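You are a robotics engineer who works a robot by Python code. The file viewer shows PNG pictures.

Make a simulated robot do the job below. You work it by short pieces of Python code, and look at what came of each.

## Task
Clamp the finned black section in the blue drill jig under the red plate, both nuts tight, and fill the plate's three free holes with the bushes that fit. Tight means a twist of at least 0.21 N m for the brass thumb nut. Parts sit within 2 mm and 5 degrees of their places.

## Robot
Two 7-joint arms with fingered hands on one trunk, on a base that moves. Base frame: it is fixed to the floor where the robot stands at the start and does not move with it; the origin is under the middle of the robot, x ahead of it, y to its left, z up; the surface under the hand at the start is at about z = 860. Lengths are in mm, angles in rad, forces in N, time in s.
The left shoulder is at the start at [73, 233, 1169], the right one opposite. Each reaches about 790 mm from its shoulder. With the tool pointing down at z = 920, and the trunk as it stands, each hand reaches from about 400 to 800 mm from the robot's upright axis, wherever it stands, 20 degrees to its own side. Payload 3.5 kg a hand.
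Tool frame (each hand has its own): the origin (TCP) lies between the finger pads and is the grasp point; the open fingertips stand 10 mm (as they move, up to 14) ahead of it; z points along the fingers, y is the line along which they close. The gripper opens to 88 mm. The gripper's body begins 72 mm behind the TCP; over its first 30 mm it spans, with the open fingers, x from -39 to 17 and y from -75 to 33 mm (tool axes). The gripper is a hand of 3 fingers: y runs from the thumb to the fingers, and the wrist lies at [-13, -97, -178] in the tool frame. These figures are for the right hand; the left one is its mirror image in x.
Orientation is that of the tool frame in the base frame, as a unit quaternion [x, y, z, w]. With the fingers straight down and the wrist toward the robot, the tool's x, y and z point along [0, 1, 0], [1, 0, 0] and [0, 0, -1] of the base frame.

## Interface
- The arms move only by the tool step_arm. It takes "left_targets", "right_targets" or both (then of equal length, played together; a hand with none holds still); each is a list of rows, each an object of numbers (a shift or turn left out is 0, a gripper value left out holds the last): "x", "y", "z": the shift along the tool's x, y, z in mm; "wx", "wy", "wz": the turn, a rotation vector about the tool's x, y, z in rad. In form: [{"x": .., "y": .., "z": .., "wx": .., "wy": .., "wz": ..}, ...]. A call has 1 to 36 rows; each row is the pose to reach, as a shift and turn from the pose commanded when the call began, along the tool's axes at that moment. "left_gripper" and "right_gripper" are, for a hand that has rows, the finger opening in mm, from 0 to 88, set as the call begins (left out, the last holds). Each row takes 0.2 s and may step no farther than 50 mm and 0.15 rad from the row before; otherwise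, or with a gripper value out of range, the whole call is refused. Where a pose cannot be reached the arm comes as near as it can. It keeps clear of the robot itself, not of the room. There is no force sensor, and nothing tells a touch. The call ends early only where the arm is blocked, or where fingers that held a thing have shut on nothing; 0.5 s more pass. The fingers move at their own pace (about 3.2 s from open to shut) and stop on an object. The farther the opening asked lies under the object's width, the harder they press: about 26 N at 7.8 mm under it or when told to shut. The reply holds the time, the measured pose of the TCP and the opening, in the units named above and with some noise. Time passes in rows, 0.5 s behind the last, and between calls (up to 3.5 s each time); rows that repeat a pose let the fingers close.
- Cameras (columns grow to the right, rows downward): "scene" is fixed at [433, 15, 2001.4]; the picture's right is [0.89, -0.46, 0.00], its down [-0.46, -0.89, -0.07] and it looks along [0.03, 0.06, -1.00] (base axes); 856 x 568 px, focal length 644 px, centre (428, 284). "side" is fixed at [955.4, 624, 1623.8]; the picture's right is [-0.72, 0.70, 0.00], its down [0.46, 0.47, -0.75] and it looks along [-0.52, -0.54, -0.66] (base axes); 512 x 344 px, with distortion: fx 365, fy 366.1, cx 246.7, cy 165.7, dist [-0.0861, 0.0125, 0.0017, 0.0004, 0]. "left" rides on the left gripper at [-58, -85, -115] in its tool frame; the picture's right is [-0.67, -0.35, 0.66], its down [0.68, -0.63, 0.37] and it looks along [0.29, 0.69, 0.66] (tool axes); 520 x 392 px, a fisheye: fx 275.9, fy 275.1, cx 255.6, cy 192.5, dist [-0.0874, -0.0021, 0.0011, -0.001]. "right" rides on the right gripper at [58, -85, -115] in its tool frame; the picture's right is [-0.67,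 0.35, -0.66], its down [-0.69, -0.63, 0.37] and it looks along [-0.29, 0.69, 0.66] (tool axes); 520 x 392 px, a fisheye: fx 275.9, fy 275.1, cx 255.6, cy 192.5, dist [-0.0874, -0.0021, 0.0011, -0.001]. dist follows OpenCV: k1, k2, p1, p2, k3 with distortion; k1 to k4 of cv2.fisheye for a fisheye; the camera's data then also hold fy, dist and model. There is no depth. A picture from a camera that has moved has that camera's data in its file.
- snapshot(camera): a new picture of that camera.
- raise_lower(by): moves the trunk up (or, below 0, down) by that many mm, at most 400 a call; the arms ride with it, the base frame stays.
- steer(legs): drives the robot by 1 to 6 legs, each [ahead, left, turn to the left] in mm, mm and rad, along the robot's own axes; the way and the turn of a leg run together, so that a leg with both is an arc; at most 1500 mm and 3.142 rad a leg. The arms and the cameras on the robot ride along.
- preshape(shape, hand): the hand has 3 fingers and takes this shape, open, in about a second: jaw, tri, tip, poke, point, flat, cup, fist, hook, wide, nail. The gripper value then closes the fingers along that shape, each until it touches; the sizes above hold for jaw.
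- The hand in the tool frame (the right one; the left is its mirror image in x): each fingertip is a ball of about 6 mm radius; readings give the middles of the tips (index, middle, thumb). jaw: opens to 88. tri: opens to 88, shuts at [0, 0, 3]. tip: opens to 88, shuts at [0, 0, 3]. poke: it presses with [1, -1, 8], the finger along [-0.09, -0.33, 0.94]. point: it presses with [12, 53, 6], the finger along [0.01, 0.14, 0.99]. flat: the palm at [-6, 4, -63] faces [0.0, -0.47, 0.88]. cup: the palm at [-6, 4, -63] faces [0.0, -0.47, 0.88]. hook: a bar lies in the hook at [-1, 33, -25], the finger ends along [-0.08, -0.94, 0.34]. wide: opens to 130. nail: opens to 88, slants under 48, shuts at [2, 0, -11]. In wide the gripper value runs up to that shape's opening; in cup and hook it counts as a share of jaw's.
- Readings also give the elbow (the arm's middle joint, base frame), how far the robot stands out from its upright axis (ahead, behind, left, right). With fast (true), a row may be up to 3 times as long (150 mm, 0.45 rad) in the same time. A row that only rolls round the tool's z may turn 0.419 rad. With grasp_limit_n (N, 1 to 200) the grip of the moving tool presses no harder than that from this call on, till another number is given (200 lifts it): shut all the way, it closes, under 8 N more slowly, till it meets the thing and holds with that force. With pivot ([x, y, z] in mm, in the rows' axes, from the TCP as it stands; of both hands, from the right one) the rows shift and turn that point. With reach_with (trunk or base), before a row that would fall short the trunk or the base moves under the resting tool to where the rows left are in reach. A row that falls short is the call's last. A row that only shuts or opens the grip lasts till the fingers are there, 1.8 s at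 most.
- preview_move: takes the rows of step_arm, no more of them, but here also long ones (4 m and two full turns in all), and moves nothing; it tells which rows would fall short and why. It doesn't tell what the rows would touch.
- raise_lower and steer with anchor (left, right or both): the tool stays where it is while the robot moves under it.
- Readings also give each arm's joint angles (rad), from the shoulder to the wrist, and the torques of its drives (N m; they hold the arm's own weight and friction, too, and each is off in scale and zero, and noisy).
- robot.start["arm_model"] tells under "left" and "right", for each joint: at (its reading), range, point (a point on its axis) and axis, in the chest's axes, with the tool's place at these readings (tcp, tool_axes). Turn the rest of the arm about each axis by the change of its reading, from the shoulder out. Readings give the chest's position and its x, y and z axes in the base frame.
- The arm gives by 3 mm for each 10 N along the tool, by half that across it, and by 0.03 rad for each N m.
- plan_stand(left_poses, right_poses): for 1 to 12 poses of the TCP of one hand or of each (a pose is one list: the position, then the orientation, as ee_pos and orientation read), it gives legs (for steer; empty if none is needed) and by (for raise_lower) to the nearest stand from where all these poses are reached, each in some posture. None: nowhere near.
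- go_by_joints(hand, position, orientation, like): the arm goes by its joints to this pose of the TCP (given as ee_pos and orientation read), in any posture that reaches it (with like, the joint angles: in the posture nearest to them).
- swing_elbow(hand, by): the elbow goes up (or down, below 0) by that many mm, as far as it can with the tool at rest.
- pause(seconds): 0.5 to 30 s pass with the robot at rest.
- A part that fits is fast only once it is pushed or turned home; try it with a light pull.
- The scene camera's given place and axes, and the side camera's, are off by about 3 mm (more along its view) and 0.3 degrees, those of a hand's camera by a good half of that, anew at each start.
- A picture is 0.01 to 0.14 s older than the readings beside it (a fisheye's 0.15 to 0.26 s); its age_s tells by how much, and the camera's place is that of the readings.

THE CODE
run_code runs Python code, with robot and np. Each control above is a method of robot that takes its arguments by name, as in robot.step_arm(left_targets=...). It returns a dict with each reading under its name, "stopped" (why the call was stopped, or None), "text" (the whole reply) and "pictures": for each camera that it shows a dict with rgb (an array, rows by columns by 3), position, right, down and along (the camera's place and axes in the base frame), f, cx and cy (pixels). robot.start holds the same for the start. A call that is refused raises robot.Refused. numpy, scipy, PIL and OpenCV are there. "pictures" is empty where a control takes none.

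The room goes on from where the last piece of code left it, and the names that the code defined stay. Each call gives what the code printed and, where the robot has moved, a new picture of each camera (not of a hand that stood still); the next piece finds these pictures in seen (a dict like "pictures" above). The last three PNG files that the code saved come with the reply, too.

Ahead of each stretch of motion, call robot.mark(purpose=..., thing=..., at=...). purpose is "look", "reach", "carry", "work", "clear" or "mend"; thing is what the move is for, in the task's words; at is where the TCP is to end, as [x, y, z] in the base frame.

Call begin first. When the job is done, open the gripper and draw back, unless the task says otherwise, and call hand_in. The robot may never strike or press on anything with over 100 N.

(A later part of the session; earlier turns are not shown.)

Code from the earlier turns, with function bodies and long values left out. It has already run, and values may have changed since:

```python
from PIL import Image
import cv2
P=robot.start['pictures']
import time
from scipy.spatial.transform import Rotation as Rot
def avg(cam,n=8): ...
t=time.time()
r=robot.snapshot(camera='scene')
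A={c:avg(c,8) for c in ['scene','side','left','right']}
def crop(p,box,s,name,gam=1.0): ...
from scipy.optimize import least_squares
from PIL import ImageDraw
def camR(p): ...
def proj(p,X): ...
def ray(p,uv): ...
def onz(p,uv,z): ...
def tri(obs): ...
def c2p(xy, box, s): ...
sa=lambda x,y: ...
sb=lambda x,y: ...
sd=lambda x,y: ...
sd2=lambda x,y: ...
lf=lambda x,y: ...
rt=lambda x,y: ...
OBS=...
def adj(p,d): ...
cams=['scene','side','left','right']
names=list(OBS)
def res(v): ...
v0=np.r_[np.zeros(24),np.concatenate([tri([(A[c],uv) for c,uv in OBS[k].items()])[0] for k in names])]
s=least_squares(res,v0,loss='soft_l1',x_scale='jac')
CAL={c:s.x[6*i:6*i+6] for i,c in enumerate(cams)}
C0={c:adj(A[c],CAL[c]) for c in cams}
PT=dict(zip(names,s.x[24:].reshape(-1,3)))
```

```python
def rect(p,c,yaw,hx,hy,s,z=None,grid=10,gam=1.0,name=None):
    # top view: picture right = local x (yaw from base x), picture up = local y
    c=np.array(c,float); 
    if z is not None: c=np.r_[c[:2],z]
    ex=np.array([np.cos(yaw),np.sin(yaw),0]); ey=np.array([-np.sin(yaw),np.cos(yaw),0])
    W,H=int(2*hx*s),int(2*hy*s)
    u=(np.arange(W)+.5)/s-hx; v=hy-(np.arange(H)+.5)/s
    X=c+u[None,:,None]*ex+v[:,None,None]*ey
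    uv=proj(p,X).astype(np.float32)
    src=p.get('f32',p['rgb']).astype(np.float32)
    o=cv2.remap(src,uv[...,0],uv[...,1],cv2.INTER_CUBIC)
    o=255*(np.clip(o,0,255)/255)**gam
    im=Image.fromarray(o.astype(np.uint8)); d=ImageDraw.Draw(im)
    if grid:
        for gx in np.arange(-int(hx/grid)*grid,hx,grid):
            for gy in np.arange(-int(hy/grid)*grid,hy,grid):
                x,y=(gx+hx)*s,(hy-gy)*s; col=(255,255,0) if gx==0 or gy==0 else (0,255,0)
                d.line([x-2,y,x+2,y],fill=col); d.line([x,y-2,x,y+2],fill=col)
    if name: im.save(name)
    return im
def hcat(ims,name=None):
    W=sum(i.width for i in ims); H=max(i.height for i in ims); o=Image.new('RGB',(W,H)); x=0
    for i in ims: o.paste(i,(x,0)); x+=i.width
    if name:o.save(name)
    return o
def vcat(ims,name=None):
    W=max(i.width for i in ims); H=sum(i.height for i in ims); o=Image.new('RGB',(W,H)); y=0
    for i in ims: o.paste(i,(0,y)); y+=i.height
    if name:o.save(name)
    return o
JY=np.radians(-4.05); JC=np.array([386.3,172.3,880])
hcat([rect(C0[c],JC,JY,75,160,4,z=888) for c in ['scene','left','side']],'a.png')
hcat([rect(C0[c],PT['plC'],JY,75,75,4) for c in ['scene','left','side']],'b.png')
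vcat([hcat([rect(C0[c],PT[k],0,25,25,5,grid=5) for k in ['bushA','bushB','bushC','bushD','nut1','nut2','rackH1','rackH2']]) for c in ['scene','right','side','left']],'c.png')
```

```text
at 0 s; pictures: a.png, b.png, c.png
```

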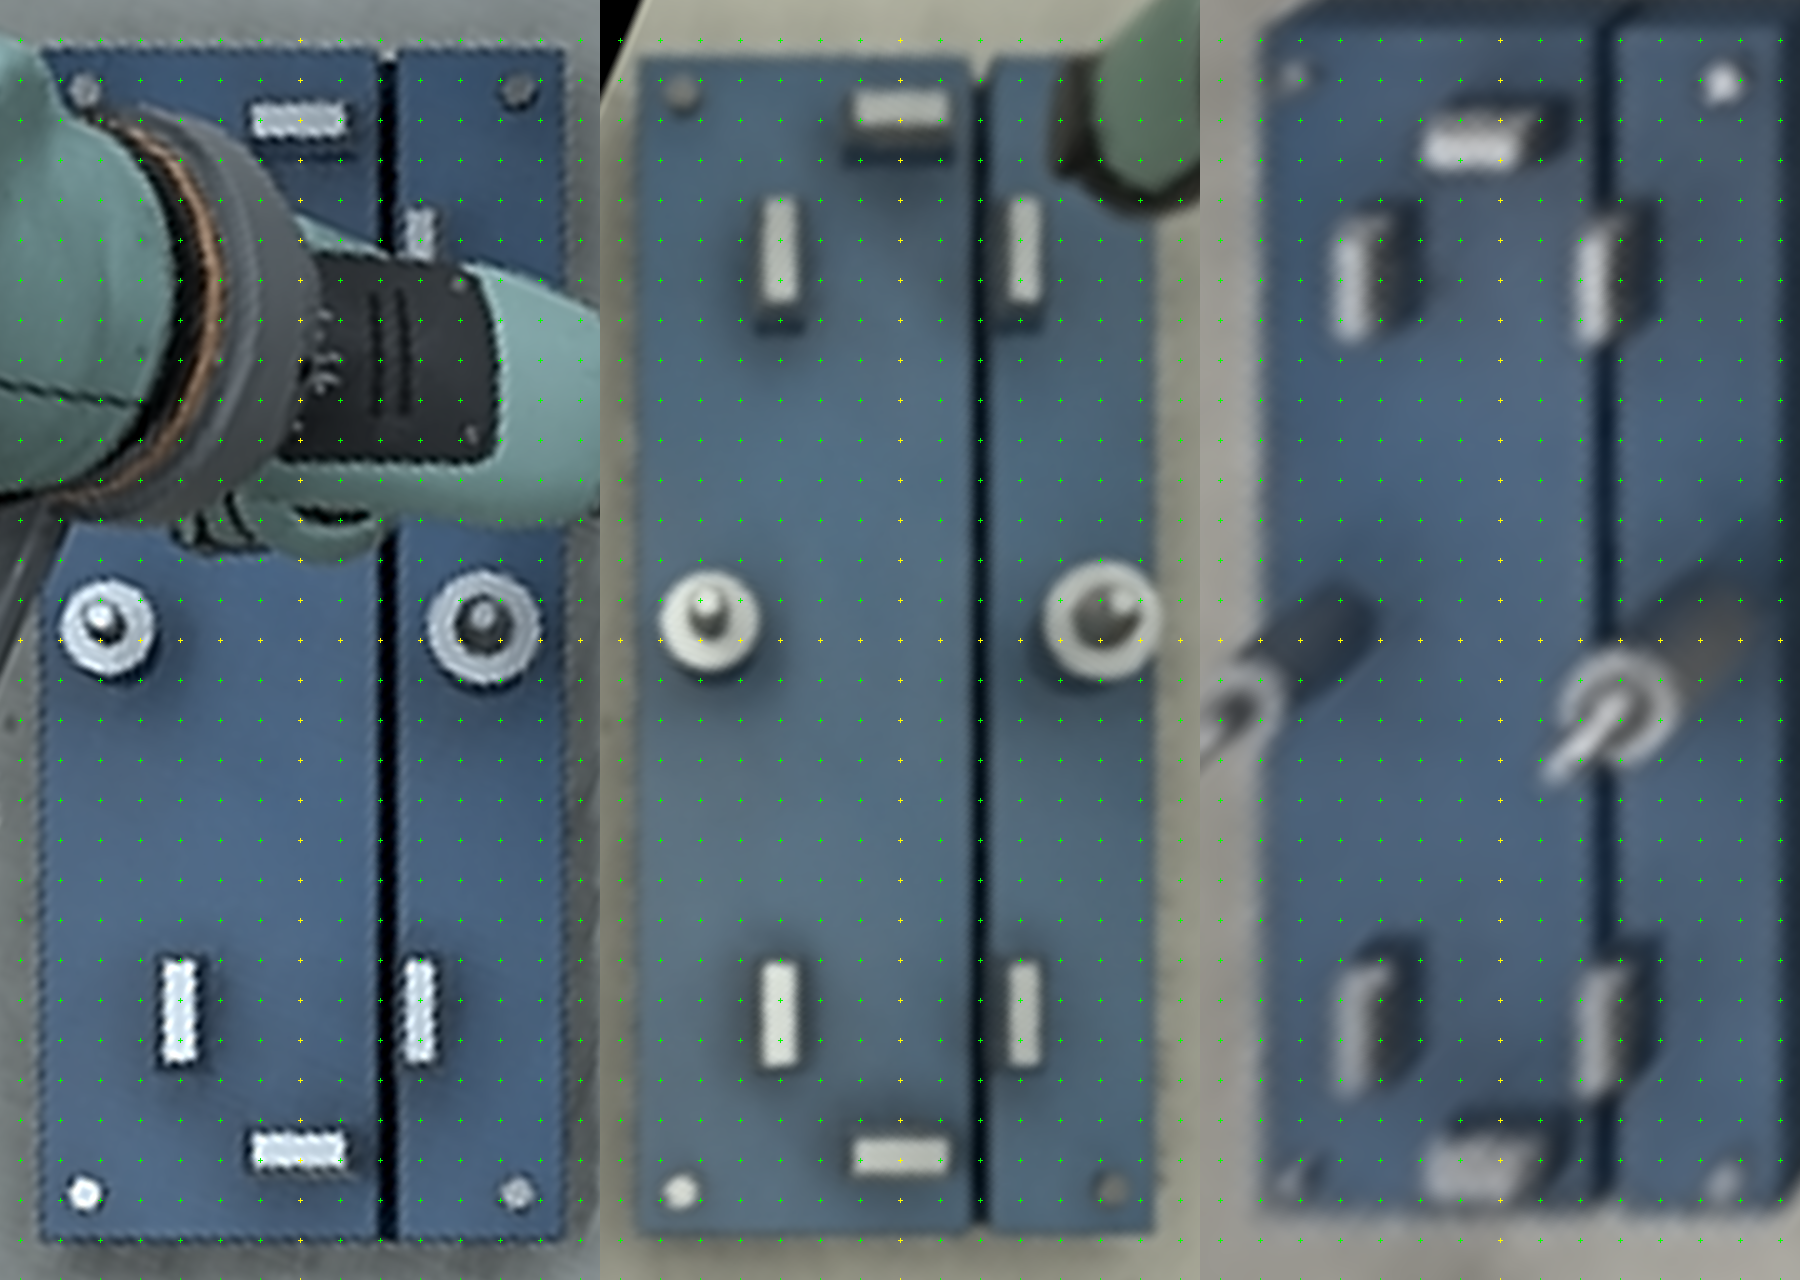

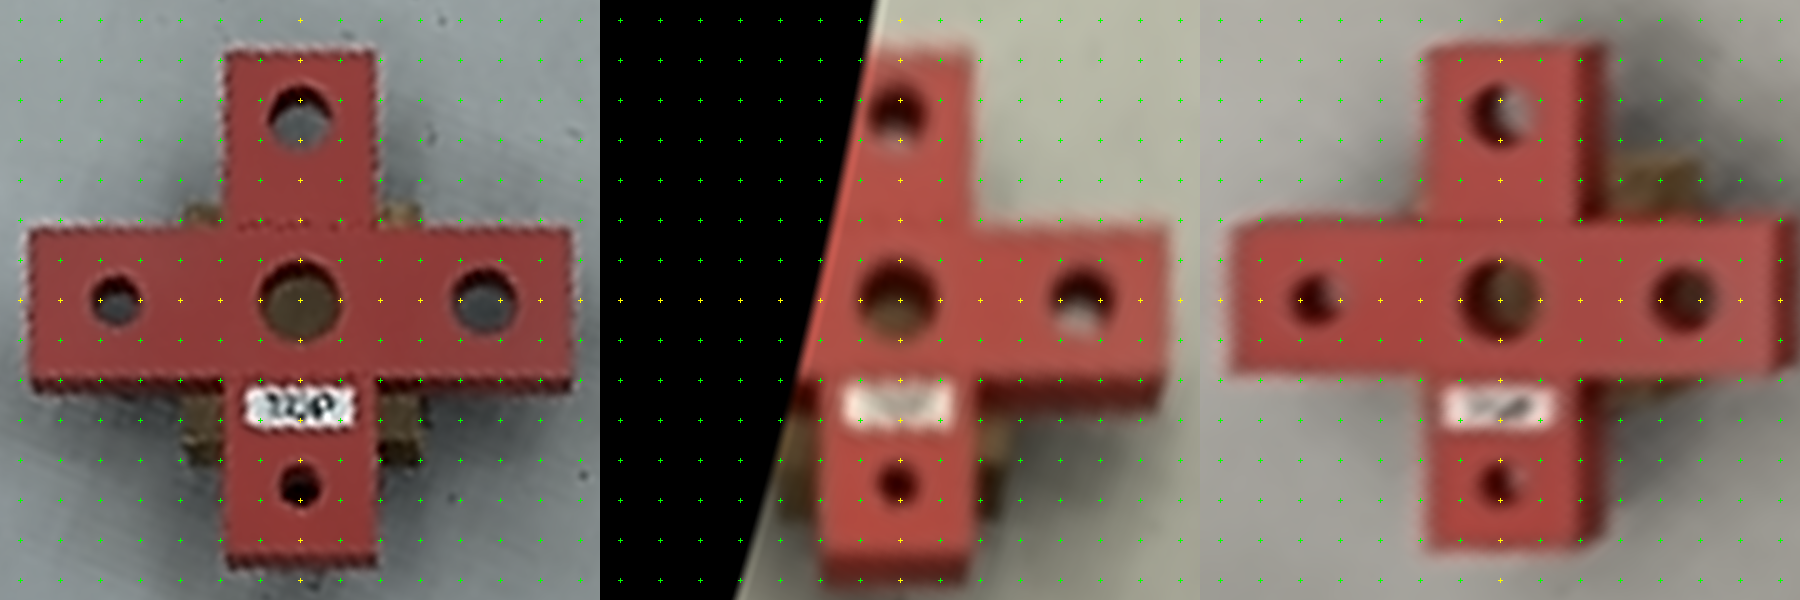

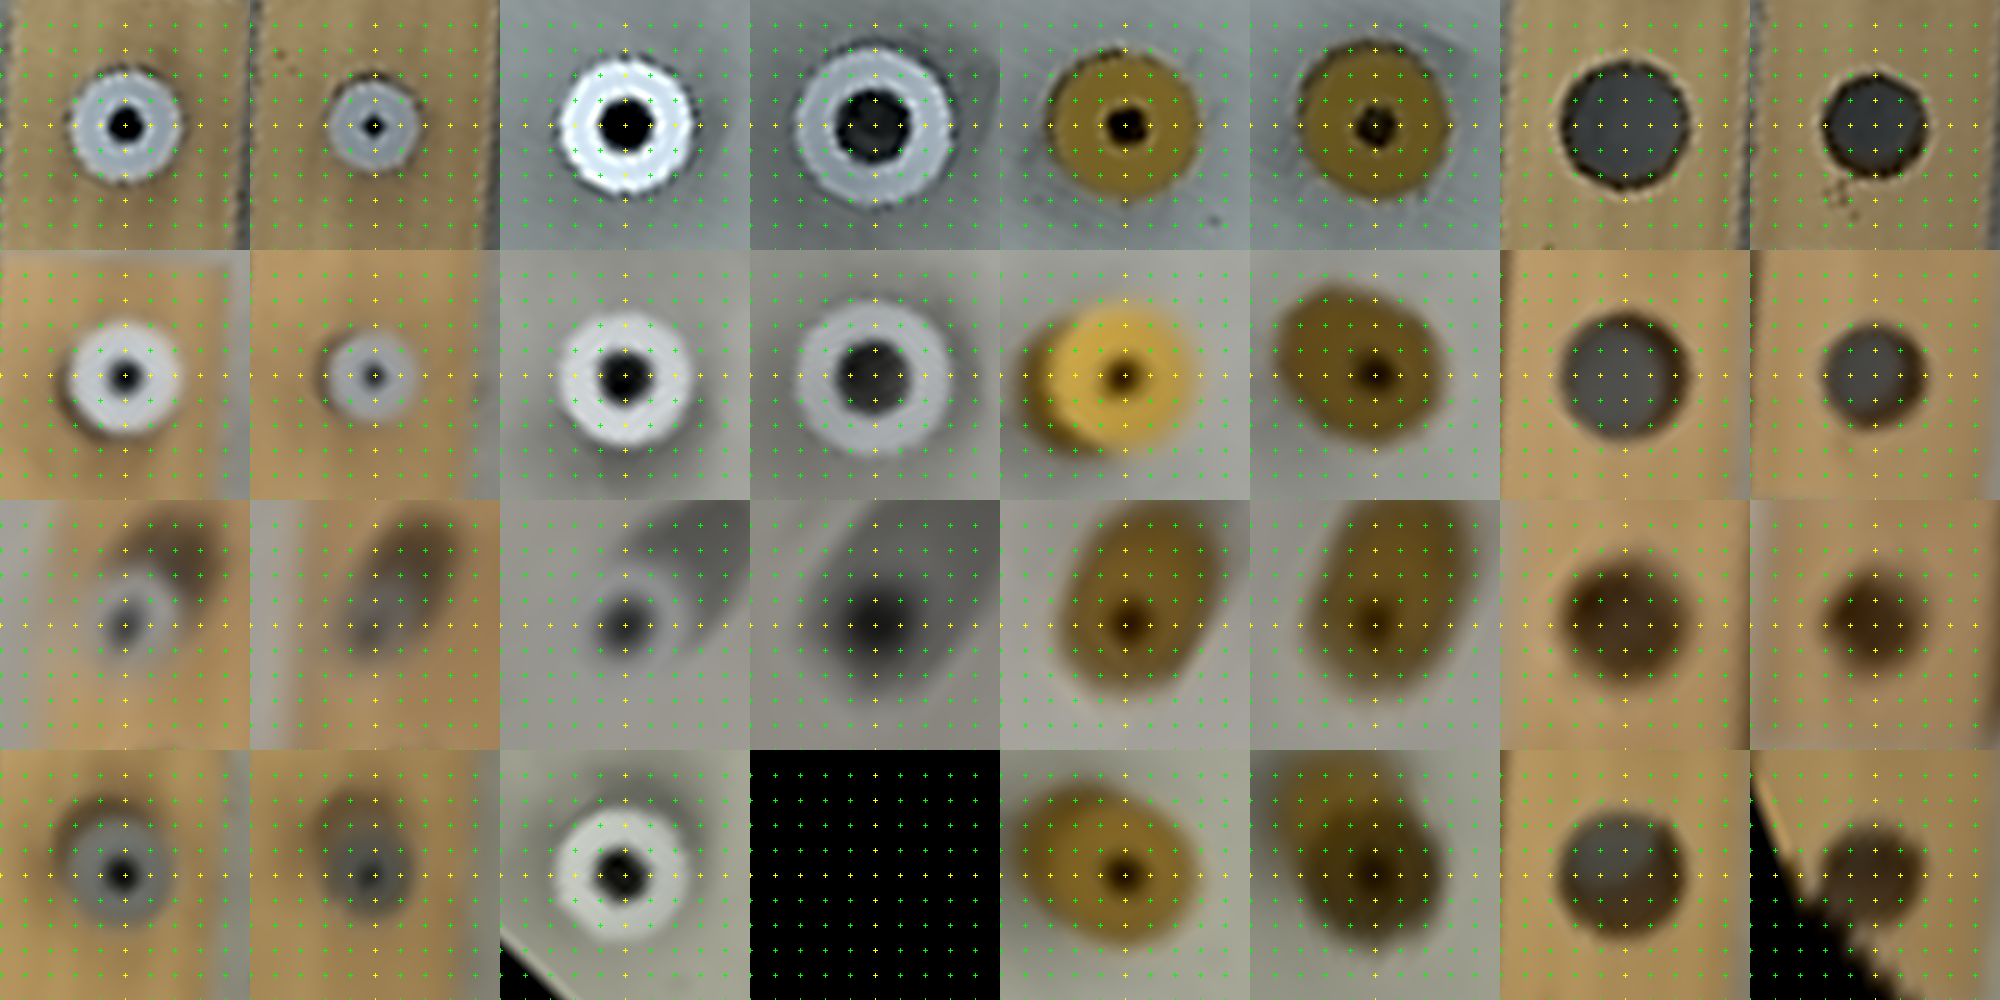

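```python
AM=robot.start['arm_model']
S=dict(robot.start)   # latest readings
def chest(S): return np.array(S['chest position']),np.array(S['chest axes']).T
def orth(M):
    U,_,Vt=np.linalg.svd(M); return U@Vt
def rv(a,t):
    K=np.array([[0,-a[2],a[1]],[a[2],0,-a[0]],[-a[1],a[0],0]]); return np.eye(3)+np.sin(t)*K+(1-np.cos(t))*K@K
MD={h:dict(at=np.array(AM[h]['at']),rg=np.array(AM[h]['range']),pt=np.array(AM[h]['point']),ax=np.array(AM[h]['axis'])/np.linalg.norm(AM[h]['axis'],axis=1)[:,None],tcp=np.array(AM[h]['tcp']),R=orth(np.array(AM[h]['tool_axes']).T)) for h in AM}
def fk(h,q,ch=None):
    m=MD[h]; t,R=chest(S) if ch is None else ch; t=t.copy(); R=R.copy(); pts=[];axs=[]
    for i in range(7):
        pts.append(R@m['pt'][i]+t); axs.append(R@m['ax'][i])
        Ri=rv(m['ax'][i],q[i]-m['at'][i]); t=t+R@(m['pt'][i]-Ri@m['pt'][i]); R=R@Ri
    return R@m['tcp']+t,R@m['R'],np.array(pts),np.array(axs)
def jac(p,pts,axs): return np.vstack([np.cross(axs,p-pts).T,axs.T])
def ik(h,p,R,q0,ch=None,it=60,mid=0.0):
    q=np.array(q0,float); m=MD[h]; W=np.array([1,1,1,300,300,300.])
    for i in range(it):
        pp,RR,pts,axs=fk(h,q,ch); e=np.r_[p-pp,Rot.from_matrix(R@RR.T).as_rotvec()]*W
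        if np.linalg.norm(e)<0.05 and (mid==0 or i>5): break
        J=jac(pp,pts,axs)*W[:,None]
        Ji=J.T@np.linalg.inv(J@J.T+100*np.eye(6)); dq=Ji@e
        if mid and i<5:
            c=m['rg'].mean(1); w=np.ptp(m['rg'],axis=1)/2; dq+=(np.eye(7)-Ji@J)@(-mid*((q-c)/w)**7)
        n=np.abs(dq).max(); dq*=min(1,0.3/n)
        q=np.clip(q+dq,m['rg'][:,0]+.03,m['rg'][:,1]-.03)
    return q,np.linalg.norm(e)
def Rdown(yaw):  # tool y points along heading 'yaw' (deg), z down
    a=np.radians(yaw); y=np.array([np.cos(a),np.sin(a),0]); z=np.array([0,0,-1.]); return np.array([np.cross(y,z),y,z]).T
for h in ['left','right']:
    p,R,pts,_=fk(h,S[h+'_joint angles']); print(h,p,S[h+'_ee_pos'],pts[3],pts[5],pts[6])
def sweep(h,p,ch=None,step=5,show=30):
    q0=np.array(S[h+'_joint angles']); p0=fk(h,q0,ch)[0]
    for t in np.linspace(0,1,20): q0,e=ik(h,p0+(np.array(p)-p0)*t,Rdown(0),q0,ch,mid=.1)
    print(h,p,'yaw0',q0,round(e,1))
    for sg in (1,-1):
        q=q0
        for y in range(0,361,step):
            q,e=ik(h,np.array(p,float),Rdown(sg*y),q,ch,mid=.1)
            if e>1: print('  fail at',sg*y,q); break
            if y%show==0 and y: print('  ',sg*y,q,fk(h,q,ch)[2][3])
sweep('left',(576,158,897)); sweep('left',(386,172,904))
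sweep('right',(576,158,897)); sweep('right',(386,172,904))
```

```text
left [ 426.35  157.84 1169.94] [429.2, 157.3, 1169.2] [ 260.4   441.66 1282.19] [ 329.28  170.54 1347.7 ] [ 362.46  170.57 1303.81]
right [ 412.64 -212.36 1218.82] [415.7, -212.2, 1216.8] [ 213.88 -471.53 1289.34] [ 315.74 -225.16 1396.55] [ 348.86 -225.15 1352.71]
left (576, 158, 897) yaw0 [ 1.33  0.95 -1.27  1.75  1.2  -1.37  1.64] 0.0
   30 [ 1.39  0.81 -1.31  1.67  1.37 -1.84  2.31] [ 342.92  365.98 1118.9 ]
   60 [ 1.56  0.67 -1.49  1.45  1.75 -2.08  2.89] [ 365.12  313.92 1146.45]
  fail at 70 [ 1.75  0.61 -1.78  1.36  1.95 -1.92  2.97]
   -30 [ 1.29  1.03 -1.23  1.68  1.39 -0.98  0.81] [ 305.6   425.32 1121.25]
   -60 [ 1.24  0.98 -1.12  1.47  1.94 -1.01 -0.14] [ 308.9   417.83 1107.12]
   -90 [ 1.22  0.8  -0.93  1.15  2.29 -1.5  -0.69] [ 328.86  377.23 1081.45]
   -120 [ 1.31  0.55 -0.76  0.73  2.44 -2.12 -0.98] [ 356.56  304.37 1079.75]
  fail at -140 [ 1.5   0.32 -0.68  0.19  2.41 -2.46 -1.3 ]
left (386, 172, 904) yaw0 [ 1.13  1.19 -1.22  2.48  1.19 -1.82  2.19] 15.2
  fail at 0 [ 1.1   1.19 -1.2   2.48  1.2  -1.83  2.18]
  fail at 0 [ 1.1   1.19 -1.2   2.48  1.2  -1.83  2.18]
right (576, 158, 897) yaw0 [ 1.87 -0.04 -1.81  0.81 -2.14  1.19 -2.02] 0.0
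   30 [ 1.84  0.12 -1.79  0.97 -1.96  0.82 -2.41] [ 358.92 -132.54 1173.11]
  fail at 50 [ 1.8   0.15 -1.74  0.91 -1.6   0.69 -2.97]
  fail at -25 [ 1.81 -0.37 -1.88  0.13 -2.08  1.48 -2.11]
right (386, 172, 904) yaw0 [ 2.13 -0.   -1.8   1.57 -2.3   1.45 -1.4 ] 0.0
   30 [ 2.16  0.13 -1.89  1.72 -2.35  1.   -1.54] [ 334.28 -109.82 1261.91]
   60 [ 2.1   0.24 -1.92  1.72 -2.26  0.57 -1.93] [ 348.72 -144.56 1258.8 ]
  fail at 85 [ 1.97  0.3  -1.84  1.6  -1.57  0.43 -2.97]
   -30 [ 2.19 -0.17 -1.84  1.3  -2.05  1.68 -1.25] [ 294.39  -35.12 1232.69]
   -60 [ 2.14 -0.32 -1.86  0.92 -1.93  1.99 -1.21] [ 273.79   -7.41 1199.16]
  fail at -70 [ 2.11 -0.37 -1.87  0.77 -1.94  2.12 -1.23]
at 0 s; pictures: none, as the robot has not moved
```

```python
def trace(h,path,q0=None,ch=None,n=12,show=True):
    q=np.array(S[h+'_joint angles'] if q0 is None else q0); 
    for (pa,ya),(pb,yb) in zip(path[:-1],path[1:]):
        worst=0
        for t in np.linspace(0,1,n)[1:]:
            q,e=ik(h,np.array(pa)*(1-t)+np.array(pb)*t,Rdown(ya*(1-t)+yb*t),q,ch,mid=.1); worst=max(worst,e)
        if show: print(pb,yb,q,'elbow',fk(h,q,ch)[2][3],'err',round(worst,1))
    return q
path=[((429,157,1169),0),((576,158,960),-4),((576,158,897),-4),((576,158,980),-4),((530,160,980),-49),((480,165,980),-94),((430,170,980),-139),((386,172,980),-184),((386,172,904),-184)]
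trace('left',path)
CMD={h:(np.array(S[h+'_ee_pos']),Rot.from_quat(S[h+'_orientation']).as_matrix()) for h in ['left','right']}
def mkrows(h,poses,base=None):
    p0,R0=CMD[h] if base is None else base; rows=[]
    for p,R in poses:
        d=R0.T@(np.array(p,float)-p0); w=Rot.from_matrix(R0.T@R).as_rotvec()
        rows.append(dict(zip(['x','y','z','wx','wy','wz'],[float(v) for v in np.r_[d,w]])))
    return rows
r=robot.preview_move(left_targets=mkrows('left',[(p,Rdown(y)) for p,y in path[1:]])); print(r['text'])
```

```text
(576, 158, 960) -4 [ 1.38  1.   -1.15  1.79  1.37 -1.46  1.52] elbow [ 316.87  413.76 1142.52] err 0.0
(576, 158, 897) -4 [ 1.26  0.95 -1.18  1.75  1.2  -1.36  1.52] elbow [ 314.57  410.04 1106.62] err 0.0
(576, 158, 980) -4 [ 1.41  1.02 -1.13  1.79  1.42 -1.49  1.52] elbow [ 317.21  413.98 1152.31] err 0.0
(530, 160, 980) -49 [ 1.25  1.15 -0.98  1.83  1.79 -1.17  0.41] elbow [ 282.48  452.99 1139.4 ] err 0.0
(480, 165, 980) -94 [ 1.16  1.08 -0.81  1.71  2.37 -1.55 -0.39] elbow [ 285.03  446.49 1112.29] err 0.0
(430, 170, 980) -139 [ 1.24  0.99 -0.88  1.65  2.79 -2.09 -0.75] elbow [ 307.44  421.61 1114.79] err 0.0
(386, 172, 980) -184 [ 1.8   1.   -1.65  1.77  2.83 -2.02 -1.52] elbow [ 327.79  381.91 1236.47] err 58.7
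(386, 172, 904) -184 [ 1.56  0.94 -1.55  1.73  2.77 -1.97 -1.52] elbow [ 336.35  384.48 1169.09] err 50.3
left hand would fall short: row 7, 8 (row 7: joint 3, 7 at its end (1 is at the shoulder); short by 13.0 mm and 1.588 rad; another posture of the arm reaches the last pose; with reach_with the robot looks for a place from which the rows are in reach)
left fingertips at the last pose, as now bent (base frame): [[337.0, 180.0, 903.0], [335.0, 166.0, 902.0], [435.0, 169.0, 904.0]]
at 0 s; pictures: scene, side
```

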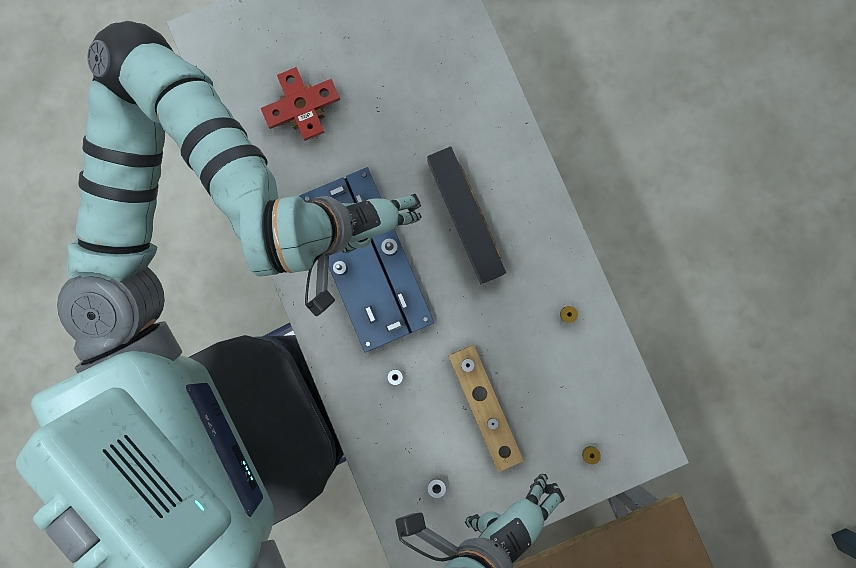

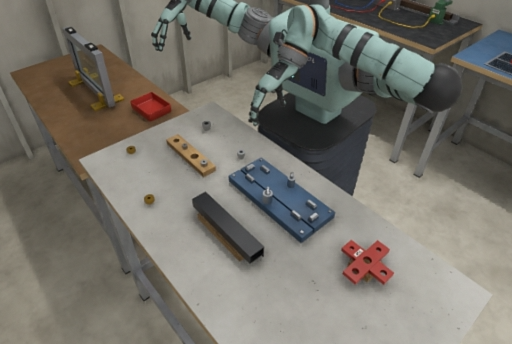

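```python
rng=np.random.default_rng(0)
def margin(h,q): m=MD[h]['rg']; return np.minimum(q-m[:,0],m[:,1]-q)
def allik(h,p,R,ch=None,n=150):
    out=[]
    for i in range(n):
        q0=rng.uniform(MD[h]['rg'][:,0],MD[h]['rg'][:,1]); q,e=ik(h,np.array(p,float),R,q0,ch)
        if e<0.5: out.append(q)
    return np.array(out)
def showall(h,p,R,ch=None,n=150,k=14):
    Q=allik(h,p,R,ch,n); print(h,p,len(Q))
    if len(Q):
        Q=Q[np.lexsort((Q[:,2],np.sign(Q[:,5])))]
        for q in Q[np.unique(np.linspace(0,len(Q)-1,k).astype(int))]: print('  ',q,fk(h,q,ch)[2][3],margin(h,q).min().round(2))
showall('left',(386,172,904),Rdown(-184))
showall('left',(576,158,897),Rdown(-4))
showall('right',(386,172,904),Rdown(-184))
showall('right',(576,158,897),Rdown(-4))
```

```text
left (386, 172, 904) 45
   [ 1.77  0.91 -1.84  1.73  2.81 -1.75 -1.75] [ 341.85  364.07 1216.89] 0.05
   [ 1.32  0.9  -1.21  1.73  2.8  -2.28 -1.24] [ 327.08  392.81 1111.94] 0.06
   [ 2.21  0.6  -2.54  1.71 -0.68  1.35 -0.  ] [ 340.49  255.97 1309.72] 0.03
   [ 2.18  0.65 -2.48  1.72 -0.76  1.37  0.05] [ 341.79  269.1  1304.11] 0.09
   [ 1.94  0.85 -2.09  1.73 -1.18  1.58  0.26] [ 344.2   336.66 1254.36] 0.47
   [ 1.8   0.9  -1.89  1.73 -1.37  1.72  0.31] [ 342.45  359.68 1224.21] 0.67
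   [ 1.52  0.93 -1.5   1.73 -1.7   2.01  0.32] [ 335.33  386.43 1162.05] 0.78
   [ 1.52  0.93 -1.49  1.73 -1.72  2.02  0.32] [ 335.03  386.95 1160.02] 0.78
   [ 1.28  0.88 -1.16  1.73 -2.07  2.35  0.22] [ 324.99  392.6  1101.03] 0.52
   [ 1.19  0.84 -1.03  1.73 -2.25  2.52  0.12] [ 320.11  390.09 1077.3 ] 0.35
   [ 1.18  0.83 -1.01  1.73 -2.29  2.54  0.11] [ 319.32  389.48 1073.72] 0.32
   [ 1.11  0.79 -0.91  1.72 -2.49  2.73 -0.03] [ 315.03  385.02 1054.86] 0.13
   [ 1.11  0.79 -0.91  1.72 -2.5   2.74 -0.04] [ 314.73  384.69 1053.64] 0.12
   [ 1.09  0.77 -0.87  1.72 -2.6   2.83 -0.11] [ 313.13  382.59 1047.01] 0.03
left (576, 158, 897) 61
   [ 2.18  0.67 -2.54  1.73  0.98 -0.45  2.15] [ 340.16  279.14 1304.18] 0.03
   [ 1.76  0.97 -1.88  1.75  1.2  -0.94  1.72] [ 333.75  379.4  1217.36] 0.69
   [ 1.12  0.88 -0.98  1.75  1.18 -1.49  1.46] [ 306.46  406.19 1068.82] 0.77
   [ 1.04  0.82 -0.85  1.74  1.16 -1.57  1.41] [ 300.71  399.68 1044.19] 0.77
   [ 0.8   0.47 -0.37  1.73  0.99 -1.89  1.16] [273.3  333.36 950.64] 0.79
   [ 0.73  0.08 -0.01  1.72  0.7  -2.01  0.82] [251.55 235.61 910.9 ] 0.48
   [ 0.79 -0.26  0.33  1.73  0.35 -1.95  0.42] [239.7  142.01 921.76] 0.14
   [ 0.84 -0.37  0.47  1.73  0.22 -1.89  0.28] [237.78 112.   935.28] 0.03
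   [ 2.    0.86 -2.23  1.74 -2.36  0.7  -1.63] [ 339.32  338.03 1267.01] 0.34
   [ 1.47  0.99 -1.48  1.75 -2.58  1.18 -2.19] [ 323.99  404.49 1156.19] 0.28
   [ 1.22  0.93 -1.12  1.75 -2.74  1.4  -2.44] [ 312.25  409.69 1095.53] 0.12
   [ 1.12  0.88 -0.97  1.75 -2.83  1.49 -2.56] [ 306.03  405.86 1067.  ] 0.03
   [ 0.74 -0.11  0.17  1.72  2.34  2.    2.43] [243.98 184.   911.4 ] 0.29
   [ 0.84 -0.37  0.47  1.73  2.15  1.89  2.21] [237.75 112.02 935.24] 0.03
right (386, 172, 904) 60
   [ 2.   -0.35 -2.51  0.4  -2.21 -2.02 -1.64] [ 291.21  -23.15 1153.56] 0.05
   [ 1.72 -0.26 -1.3   0.41  2.83 -2.19 -1.29] [ 305.73  -44.34 1121.06] 0.03
   [ 1.72 -0.26 -1.29  0.41  2.83 -2.19 -1.29] [ 305.58  -44.17 1121.  ] 0.03
   [ 1.63 -0.31 -0.87  0.4   2.47 -2.36 -1.15] [ 300.99  -42.66 1106.31] 0.09
   [ 1.94 -0.3  -2.18  0.4  -0.76  2.01  0.24] [ 298.38  -31.15 1149.6 ] 0.1
   [ 1.9  -0.28 -2.    0.41 -0.97  2.02  0.28] [ 301.72  -35.34 1145.47] 0.13
   [ 1.82 -0.25 -1.68  0.41 -1.36  2.07  0.32] [ 305.61  -41.3  1135.48] 0.15
   [ 1.76 -0.25 -1.44  0.41 -1.66  2.14  0.33] [ 306.4   -43.9  1126.69] 0.15
   [ 1.7  -0.27 -1.18  0.41 -2.    2.23  0.3 ] [ 305.12  -44.68 1116.7 ] 0.13
   [ 1.64 -0.3  -0.95  0.4  -2.32  2.33  0.25] [ 302.17  -43.38 1108.6 ] 0.1
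   [ 1.63 -0.31 -0.89  0.4  -2.4   2.35  0.24] [ 301.32  -42.93 1106.73] 0.1
   [ 1.61 -0.33 -0.76  0.4  -2.58  2.4   0.2 ] [ 299.09  -41.45 1103.11] 0.08
   [ 1.59 -0.34 -0.67  0.4  -2.72  2.45  0.16] [ 297.34  -40.22 1100.66] 0.06
   [ 1.58 -0.36 -0.59  0.4  -2.83  2.48  0.13] [ 295.62  -38.8  1099.03] 0.03
right (576, 158, 897) 47
   [ 2.15 -0.26 -2.54  0.75  2.46 -0.84  1.62] [ 297.22  -31.36 1201.37] 0.03
   [ 2.11 -0.21 -2.39  0.75  2.27 -0.91  1.69] [ 306.94  -42.38 1198.53] 0.18
   [ 1.85 -0.07 -1.77  0.76  1.64 -1.27  1.83] [ 336.22  -82.94 1158.82] 0.33
   [ 1.5  -0.14 -0.97  0.76  0.94 -1.63  1.71] [ 326.76  -91.84 1078.05] 0.26
   [ 1.47 -0.16 -0.89  0.76  0.87 -1.65  1.69] [ 323.27  -89.64 1071.62] 0.24
   [ 1.44 -0.19 -0.8   0.75  0.78 -1.67  1.65] [ 318.56  -86.37 1064.29] 0.21
   [ 1.32 -0.36 -0.35  0.75  0.31 -1.68  1.45] [ 290.18  -62.06 1039.91] 0.04
   [ 2.15 -0.26 -2.54  0.75 -1.13  0.84 -1.97] [ 297.22  -31.38 1201.45] 0.03
   [ 1.79 -0.06 -1.64  0.76 -2.37  1.34 -2.06] [ 338.65  -88.47 1146.49] 0.34
   [ 1.66 -0.07 -1.34  0.76 -2.73  1.49 -2.2 ] [ 338.38  -95.4  1115.84] 0.13
   [ 1.62 -0.08 -1.26  0.76 -2.83  1.53 -2.25] [ 336.81  -95.82 1106.88] 0.03
   [ 1.62 -0.08 -1.26  0.76 -2.83  1.53 -2.25] [ 336.81  -95.82 1106.88] 0.03
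   [ 1.41 -0.21 -0.73  0.75  2.83  1.68 -2.54] [ 314.45  -83.28 1058.93] 0.03
   [ 1.31 -0.37 -0.31  0.75  2.4   1.67 -2.73] [ 287.76  -59.79 1038.83] 0.03
at 0 s; pictures: none, as the robot has not moved
```

```python
def chs(dx=0,dy=0,dz=0,th=0):
    t,R=chest(robot.start); Rz=rv(np.array([0,0,1.]),np.radians(th)); return (Rz@t+[dx,dy,dz],Rz@R)
def tilt(R,ax=0,ay=0): return R@Rot.from_rotvec([0,np.radians(ay),0]).as_matrix()@Rot.from_rotvec([np.radians(ax),0,0]).as_matrix()
def ikq3(h,p,R,q0,q3,ch):
    q=np.array(q0,float); q[2]=q3; W=np.array([1,1,1,300,300,300.]); idx=[0,1,3,4,5,6]
    for i in range(80):
        pp,RR,pts,axs=fk(h,q,ch); e=np.r_[p-pp,Rot.from_matrix(R@RR.T).as_rotvec()]*W
        if np.linalg.norm(e)<0.05: break
        J=(jac(pp,pts,axs)*W[:,None])[:,idx]; dq=J.T@np.linalg.solve(J@J.T+30*np.eye(6),e); q[idx]+=dq*min(1,.25/np.abs(dq).max())
    return q,np.linalg.norm(e)
q0=[1.5,.93,-1.5,1.73,2.8,-2,-1.5]
for lab,ch,ax,ay in [('now',chs(),0,0),('dz+80',chs(dz=80),0,0),('dz-80',chs(dz=-80),0,0),('dx-80',chs(dx=-80),0,0),('dy+80',chs(dy=80),0,0),('dx-60 dy+100',chs(-60,100),0,0),('dx-60 dy+150',chs(-60,150),0,0),('ay10',chs(),0,10),('ay-10',chs(),0,-10),('ay20',chs(),0,20),('ay-20',chs(),0,-20),('ax10',chs(),10,0),('ax-10',chs(),-10,0)]:
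    o=[]
    for q3 in [-2.1,-1.8,-1.5,-1.2,-1.0,-.8]:
        q,e=ikq3('left',np.array([386,172,904.]),tilt(Rdown(-184),ax,ay),q0,q3,ch); o.append((round(q[4],2),round(q[5],2)) if e<1 else None)
    print(lab,[tuple(map(float,x)) if x else None for x in o])
```

```text
now [(2.9, -1.58), (2.8, -1.78), (2.77, -2.01), (2.8, -2.3), (2.9, -2.56), None]
dz+80 [(2.76, -1.46), (2.63, -1.68), (2.57, -1.93), (2.57, -2.23), (2.63, -2.49), (2.94, -3.0)]
dz-80 [(3.08, -1.75), (3.01, -1.93), (3.0, -2.13), (3.06, -2.39), (3.19, -2.65), None]
dx-80 [(3.08, -1.84), (2.95, -2.01), (2.88, -2.23), (2.9, -2.53), (3.07, -2.87), None]
dy+80 [(3.03, -1.52), (2.86, -1.71), (2.78, -1.95), (2.78, -2.27), (2.87, -2.56), None]
dx-60 dy+100 [(3.18, -1.75), (2.99, -1.91), (2.88, -2.13), (2.85, -2.43), (2.93, -2.72), None]
dx-60 dy+150 [(3.27, -1.79), (3.05, -1.93), (2.9, -2.14), (2.83, -2.42), (2.87, -2.69), None]
ay10 [(2.94, -1.52), (2.83, -1.69), (2.78, -1.89), (2.77, -2.13), (2.82, -2.34), (2.95, -2.64)]
ay-10 [(2.89, -1.67), (2.8, -1.89), (2.79, -2.16), (2.89, -2.51), (3.21, -2.99), None]
ay20 [(3.01, -1.48), (2.89, -1.63), (2.82, -1.8), (2.79, -2.0), (2.8, -2.17), (2.85, -2.4)]
ay-20 [(2.89, -1.78), (2.83, -2.03), (2.86, -2.35), (3.13, -2.86), None, None]
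ax10 [(2.67, -1.37), (2.58, -1.59), (2.55, -1.83), (2.57, -2.11), (2.64, -2.35), (2.83, -2.72)]
ax-10 [(3.12, -1.82), (3.02, -2.0), (3.0, -2.23), (3.07, -2.54), (3.31, -2.92), None]
at 0 s; pictures: none, as the robot has not moved
```

```python
from scipy import ndimage as ndi
def img(p): return p['f32'] if 'f32' in p else p['rgb'].astype(float)
def spl(p):
    if '_s' not in p: p['_s']=[ndi.spline_filter(img(p)[...,c],3) for c in range(3)]
    return p['_s']
def samp(p,uv):
    return np.stack([ndi.map_coordinates(s,[uv[...,1],uv[...,0]],order=3,prefilter=False,mode='nearest') for s in spl(p)],-1)
def find_edge(p,uv,n,w=2.0,thr=4,pol=0):
    t=np.arange(-w-1,w+1.001,.1); pts=uv[:,None,:]+t[None,:,None]*n[:,None,:]
    tg=np.stack([-n[:,1],n[:,0]],-1)[:,None,:]
    v=(samp(p,pts)*2+samp(p,pts+.7*tg)+samp(p,pts-.7*tg))/4
    g3=ndi.gaussian_filter1d(v,5,axis=1,order=1,mode='nearest')*10
    g=np.linalg.norm(g3,axis=-1)/1.732 if pol==0 else pol*g3.mean(-1)
    gg=g[:,10:-10]; i=gg.argmax(1); ok=(i>0)&(i<gg.shape[1]-1); i=i+10; r=np.arange(len(i))
    a,b,c=g[r,i-1],g[r,i],g[r,i+1]; d=t[i]+.1*np.clip(.5*(a-c)/(a-2*b+c-1e-9),-1,1)
    H,W=img(p).shape[:2]
    ok&=(b>thr)&(uv[:,0]>3)&(uv[:,0]<W-4)&(uv[:,1]>3)&(uv[:,1]<H-4)
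    return uv+d[:,None]*n,ok,b
def curve_uvn(p,X):
    uv=proj(p,X); tg=np.gradient(uv,axis=0); tg/=np.linalg.norm(tg,axis=1)[:,None]+1e-12
    return uv,np.stack([-tg[:,1],tg[:,0]],-1)
def seg(a,b,n=12,m=.08): t=np.linspace(m,1-m,n)[:,None]; return np.array(a)*(1-t)+np.array(b)*t
def circ(c,r,a0=0,a1=360,n=40,R=np.eye(3)):
    a=np.radians(np.linspace(a0,a1,n)); return np.array(c)+np.stack([r*np.cos(a),r*np.sin(a),0*a],-1)@R.T
def fit(model,x0,prior=None,ws=(2.5,1.5,1.0,1.0),thr=4,sig=.25,verbose=True):
    # model(x) -> list of (picture, 3D curve)
    x=np.array(x0,float)
    for w in ws:
        M=[]
        for it in model(x):
            p,X=it[:2]; uv,n=curve_uvn(p,X); e,ok,b=find_edge(p,uv,n,w,thr,it[2] if len(it)>2 else 0)
            if 'mask' in p:
                ii=np.clip(np.round(uv).astype(int),0,[p['mask'].shape[1]-1,p['mask'].shape[0]-1]); ok&=p['mask'][ii[:,1],ii[:,0]]
            M.append((e,n,ok))
        def f(x):
            r=[(((proj(it[0],it[1])-e)*n).sum(1)/sig)[ok] for it,(e,n,ok) in zip(model(x),M)]
            if prior is not None: r.append((x-np.array(x0))/np.array(prior))
            return np.concatenate(r)
        s=least_squares(f,x,loss='cauchy',f_scale=1.5,x_scale='jac'); x=s.x
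    sd_=np.sqrt(np.diag(np.linalg.pinv(s.jac.T@s.jac)))
    if verbose: print('fit',x,'\n sd',sd_,'n',len(s.fun),'med px',round(np.median(np.abs(s.fun))*sig,3))
    fit.M=M; fit.sd=sd_
    return x
def overlay(p,curves,box=None,s=5,name=None,gam=1.0,pts=None,pad=12,col=(255,0,255)):
    U=[proj(p,X) for X in curves]
    if box is None:
        a=np.vstack(U); H,W=p['rgb'].shape[:2]
        box=(max(0,int(a[:,0].min()-pad)),max(0,int(a[:,1].min()-pad)),min(W,int(a[:,0].max()+pad)),min(H,int(a[:,1].max()+pad)))
    im=crop(p,box,s,None,gam); d=ImageDraw.Draw(im)
    for uv in U:
        for u in (uv+.5-box[:2])*s: d.ellipse([u[0]-1,u[1]-1,u[0]+1,u[1]+1],fill=col)
    if pts is not None:
        for u in (np.array(pts)+.5-box[:2])*s: d.ellipse([u[0]-1,u[1]-1,u[0]+1,u[1]+1],fill=(0,255,0))
    if name: im.save(name)
    return im
def Rz(deg): return rv(np.array([0,0,1.]),np.radians(deg))
for c in C0: spl(C0[c])
def secmodel(x):
    cx,cy,zt,yaw,W,L,H,F=x; R=Rz(yaw); T=lambda a,b,c:np.array([cx,cy,zt])+R@[a*W/2,b*L/2,-c]
    o=[]
    for c in cams:
        p=C0[c]
        o+=[(p,seg(T(1,-1,0),T(1,1,0),25)),(p,seg(T(-1,1,0),T(1,1,0),8,.2)),(p,seg(T(-1,-1,0),T(1,-1,0),8,.2))]
        if c!='scene': o+=[(p,seg(T(-1,-1,0),T(-1,1,0),25))]
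        if c!='side': o+=[(p,seg(T(-1,-1,F),T(-1,1,F),25))]
        else: o+=[(p,seg(T(1,-1,H),T(1,1,H),25)),(p,seg(T(-1,1,H),T(1,1,H),8,.2))]
        if c=='right': o+=[(p,seg(T(-1,-1,H),T(1,-1,H),8,.2))]
    return o
xs=fit(secmodel,[576.3,158.6,904.5,-4.06,44,240,30,40])
hcat([overlay(C0[c],[X for p,X in secmodel(xs) if p is C0[c]],s=4,gam=.7) for c in cams],'a.png')
hcat([crop(A['scene'],(325,185,435,265),8,None,.7),crop(A['side'],(235,60,300,135),8,None,.7),crop(A['side'],(145,0,210,60),8,None,.7)],'b.png')
```

```text
fit [576.25 158.6  905.35  -4.09  44.96 240.69  28.26  40.78] 
 sd [0.05 0.11 0.11 0.04 0.09 0.25 0.37 0.25] n 348 med px 0.108
at 0 s; pictures: a.png, b.png
```

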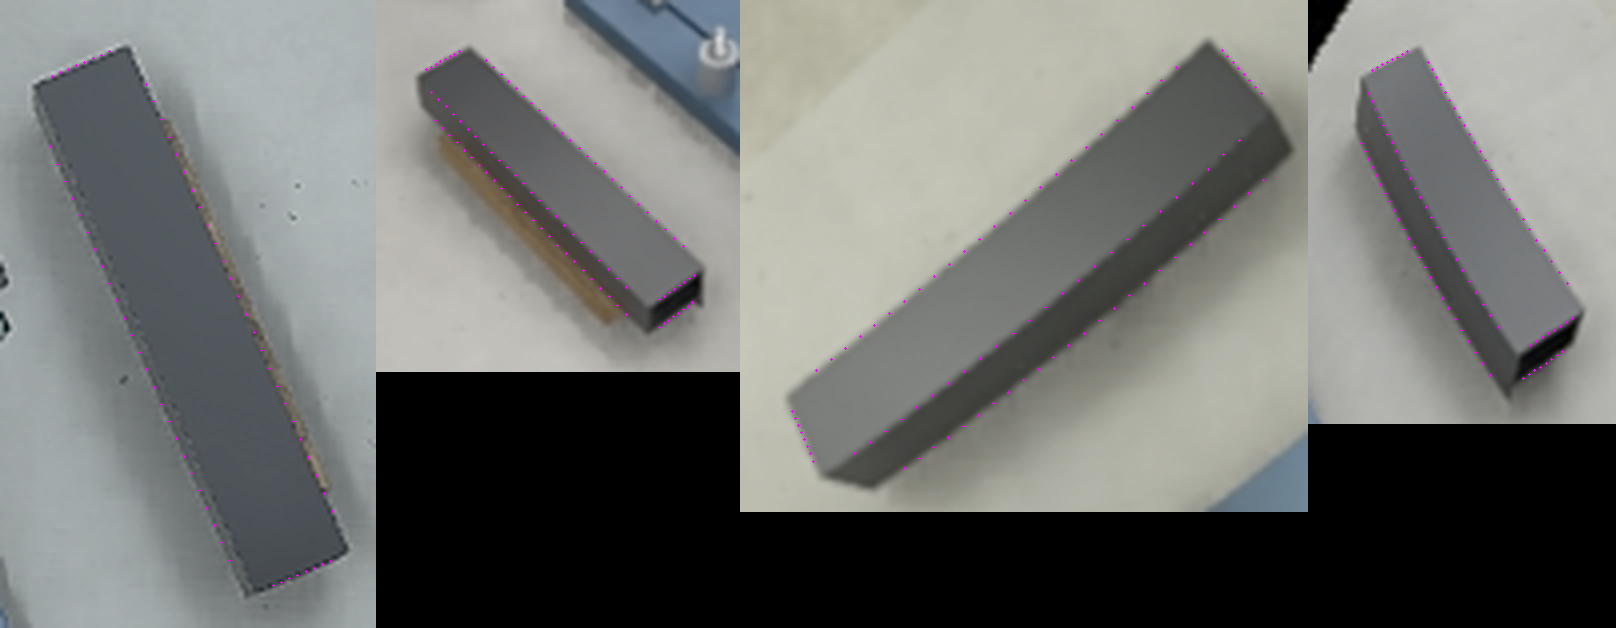

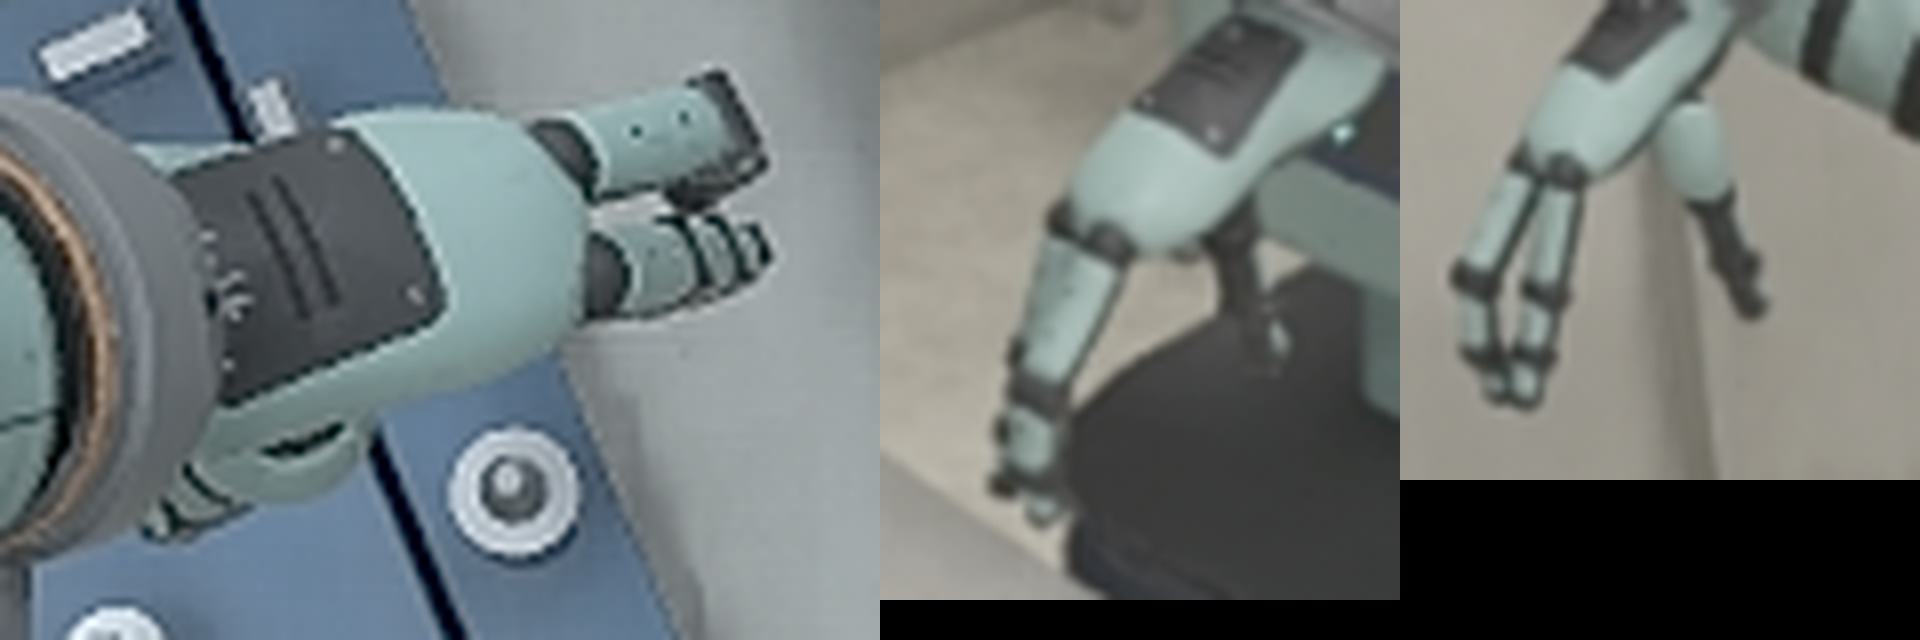

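```python
from scipy.interpolate import CubicSpline, PchipInterpolator
from scipy.spatial.transform import Slerp
LOG=[]
def pose(r,h): return np.array(r[h+'_ee_pos'],float),Rot.from_quat(r[h+'_orientation']).as_matrix()
def yawof(R): return np.degrees(np.arctan2(R[1,1],R[0,1]))
def upd(r):
    S.update({k:v for k,v in r.items() if k!='pictures'}); LOG.append({k:v for k,v in r.items() if k!='pictures'})
def rep(h):
    p,R=pose(S,h); pc,Rc=CMD[h]
    print(f"t={S['time']} {h} pos",p,'yaw %.1f'%yawof(R),'err',p-pc,'rot',np.degrees(Rot.from_matrix(R@Rc.T).as_rotvec()),'open',S[h+'_opening'],'stopped',S['stopped'])
    print('   q',np.array(S[h+'_joint angles']),'tq',np.array(S[h+'_joint torques']),'tips',S[h+'_fingertips'])
def run(h,poses,grip=None,quiet=False,**kw):
    a={h+'_targets':mkrows(h,poses)}
    if grip is not None: a[h+'_gripper']=float(grip)
    r=robot.step_arm(**a,**kw); upd(r); CMD[h]=(np.array(poses[-1][0],float),poses[-1][1]); run.r=r
    if not quiet: rep(h)
    if r['stopped']: print(r['text'])
    return r
def smooth(W,vmax=40,wmax=7.5,rad=25,ease=2.0):
    # W: list of (pos, yaw deg); rounded corners, eased ends; returns list of (pos,yaw)
    V=np.array([np.r_[np.array(p,float)/vmax,y/wmax] for p,y in W])
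    ln=lambda d:np.maximum(np.linalg.norm(d[...,:3],axis=-1),np.abs(d[...,3]))
    pts=[V[0]]
    for i in range(1,len(V)-1):
        la,lb=ln(V[i]-V[i-1]),ln(V[i+1]-V[i]); ri=(rad[i-1] if np.ndim(rad) else rad)/vmax
        a=V[i]+(V[i-1]-V[i])*min(.5,ri/la); b=V[i]+(V[i+1]-V[i])*min(.5,ri/lb)
        for t in np.linspace(0,1,12): pts.append((1-t)**2*a+2*t*(1-t)*V[i]+t*t*b)
    pts.append(V[-1]); pts=np.array(pts); s=np.r_[0,np.cumsum(ln(np.diff(pts,axis=0))+1e-9)]
    L=s[-1]; n=max(1,int(np.ceil(L+ease if L>ease else 2*np.sqrt(L*ease)))); e=min(ease,n/2); t=np.arange(1,n+1.)
    v=L/(n-e); u=np.where(t<e,v*t*t/(2*e),np.where(t>n-e,L-v*(n-t)**2/(2*e),v*(t-e/2)))
    O=np.stack([np.interp(u,s,pts[:,k]) for k in range(4)],1)
    return [(o[:3]*vmax,o[3]*wmax) for o in O]
YAW={'left':0.,'right':0.}
def plan(h,W,**k): return [(p,Rdown(y)) for p,y in smooth([(CMD[h][0],YAW[h])]+list(W),**k)]
def go(h,W,grip=None,vmax=40,wmax=7.5,rad=25,ease=2.0,hold=0,**kw):
    ps=plan(h,W,vmax=vmax,wmax=wmax,rad=rad,ease=ease); ps+=[ps[-1]]*hold
    r=run(h,ps,grip,**kw); YAW[h]=W[-1][1]; return r
def prev(h,W,**k):
    ps=plan(h,W,**k); n=len(ps)
    if n>36: ps=[ps[i] for i in np.linspace(0,n-1,36).round().astype(int)]
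    print(n,'rows:',robot.preview_move(**{h+'_targets':mkrows(h,ps)})['text'].split('\n')[0])
JYd=-4.07; EX=Rz(JYd)[:,0]; EY=Rz(JYd)[:,1]; EZ=np.array([0,0,1.])
G1=np.array([576.25,158.6,898.])+24*EY
robot.mark(purpose='reach',thing='finned black section',at=G1.tolist())
r=robot.raise_lower(by=90,anchor='both'); upd(r); print(r['text'])
```

```text
time: 2.0
left_ee_pos: [429.3, 158.6, 1167.6]
left_orientation: [0.707, 0.707, -0.001, -0.001]
left_opening: 87.5
left_shape: jaw
left_fingertips: [[-4.9, 48.3, 1.9], [8.9, 50.3, 3.0], [0.3, -50.0, 1.1]]
left_joint angles: [1.566, 1.227, -1.108, 2.258, 1.81, -1.813, 1.97]
left_joint torques: [11.11, 3.61, 7.39, -0.84, -0.17, -0.11, 0.14]
left_elbow: [252.0, 445.7, 1325.9]
right_ee_pos: [417.1, -212.5, 1216.5]
right_orientation: [0.707, 0.707, -0.001, -0.001]
right_opening: 87.6
right_shape: jaw
right_fingertips: [[5.0, 48.9, 2.5], [-9.1, 50.1, 3.3], [0.3, -50.0, 1.8]]
right_joint angles: [1.599, 1.45, -1.021, 2.258, -2.264, 1.77, -2.475]
right_joint torques: [12.96, 4.29, 3.61, -1.6, -0.33, -0.3, 0.07]
right_elbow: [196.6, -481.1, 1349.6]
trunk travel left (down, up): [-318.0, 137.0]
robot x, y, heading: [2.3, -1.0, 0.002]
stands out: [493.0, 230.0, 508.0, 545.0]
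chest position: [-10.7, -1.2, 1242.8]
chest axes: [[0.9985, 0.0, -0.0545], [0.0, 1.0, 0.0002], [0.0545, -0.0002, 0.9985]]
at 2 s; pictures: scene, side
```

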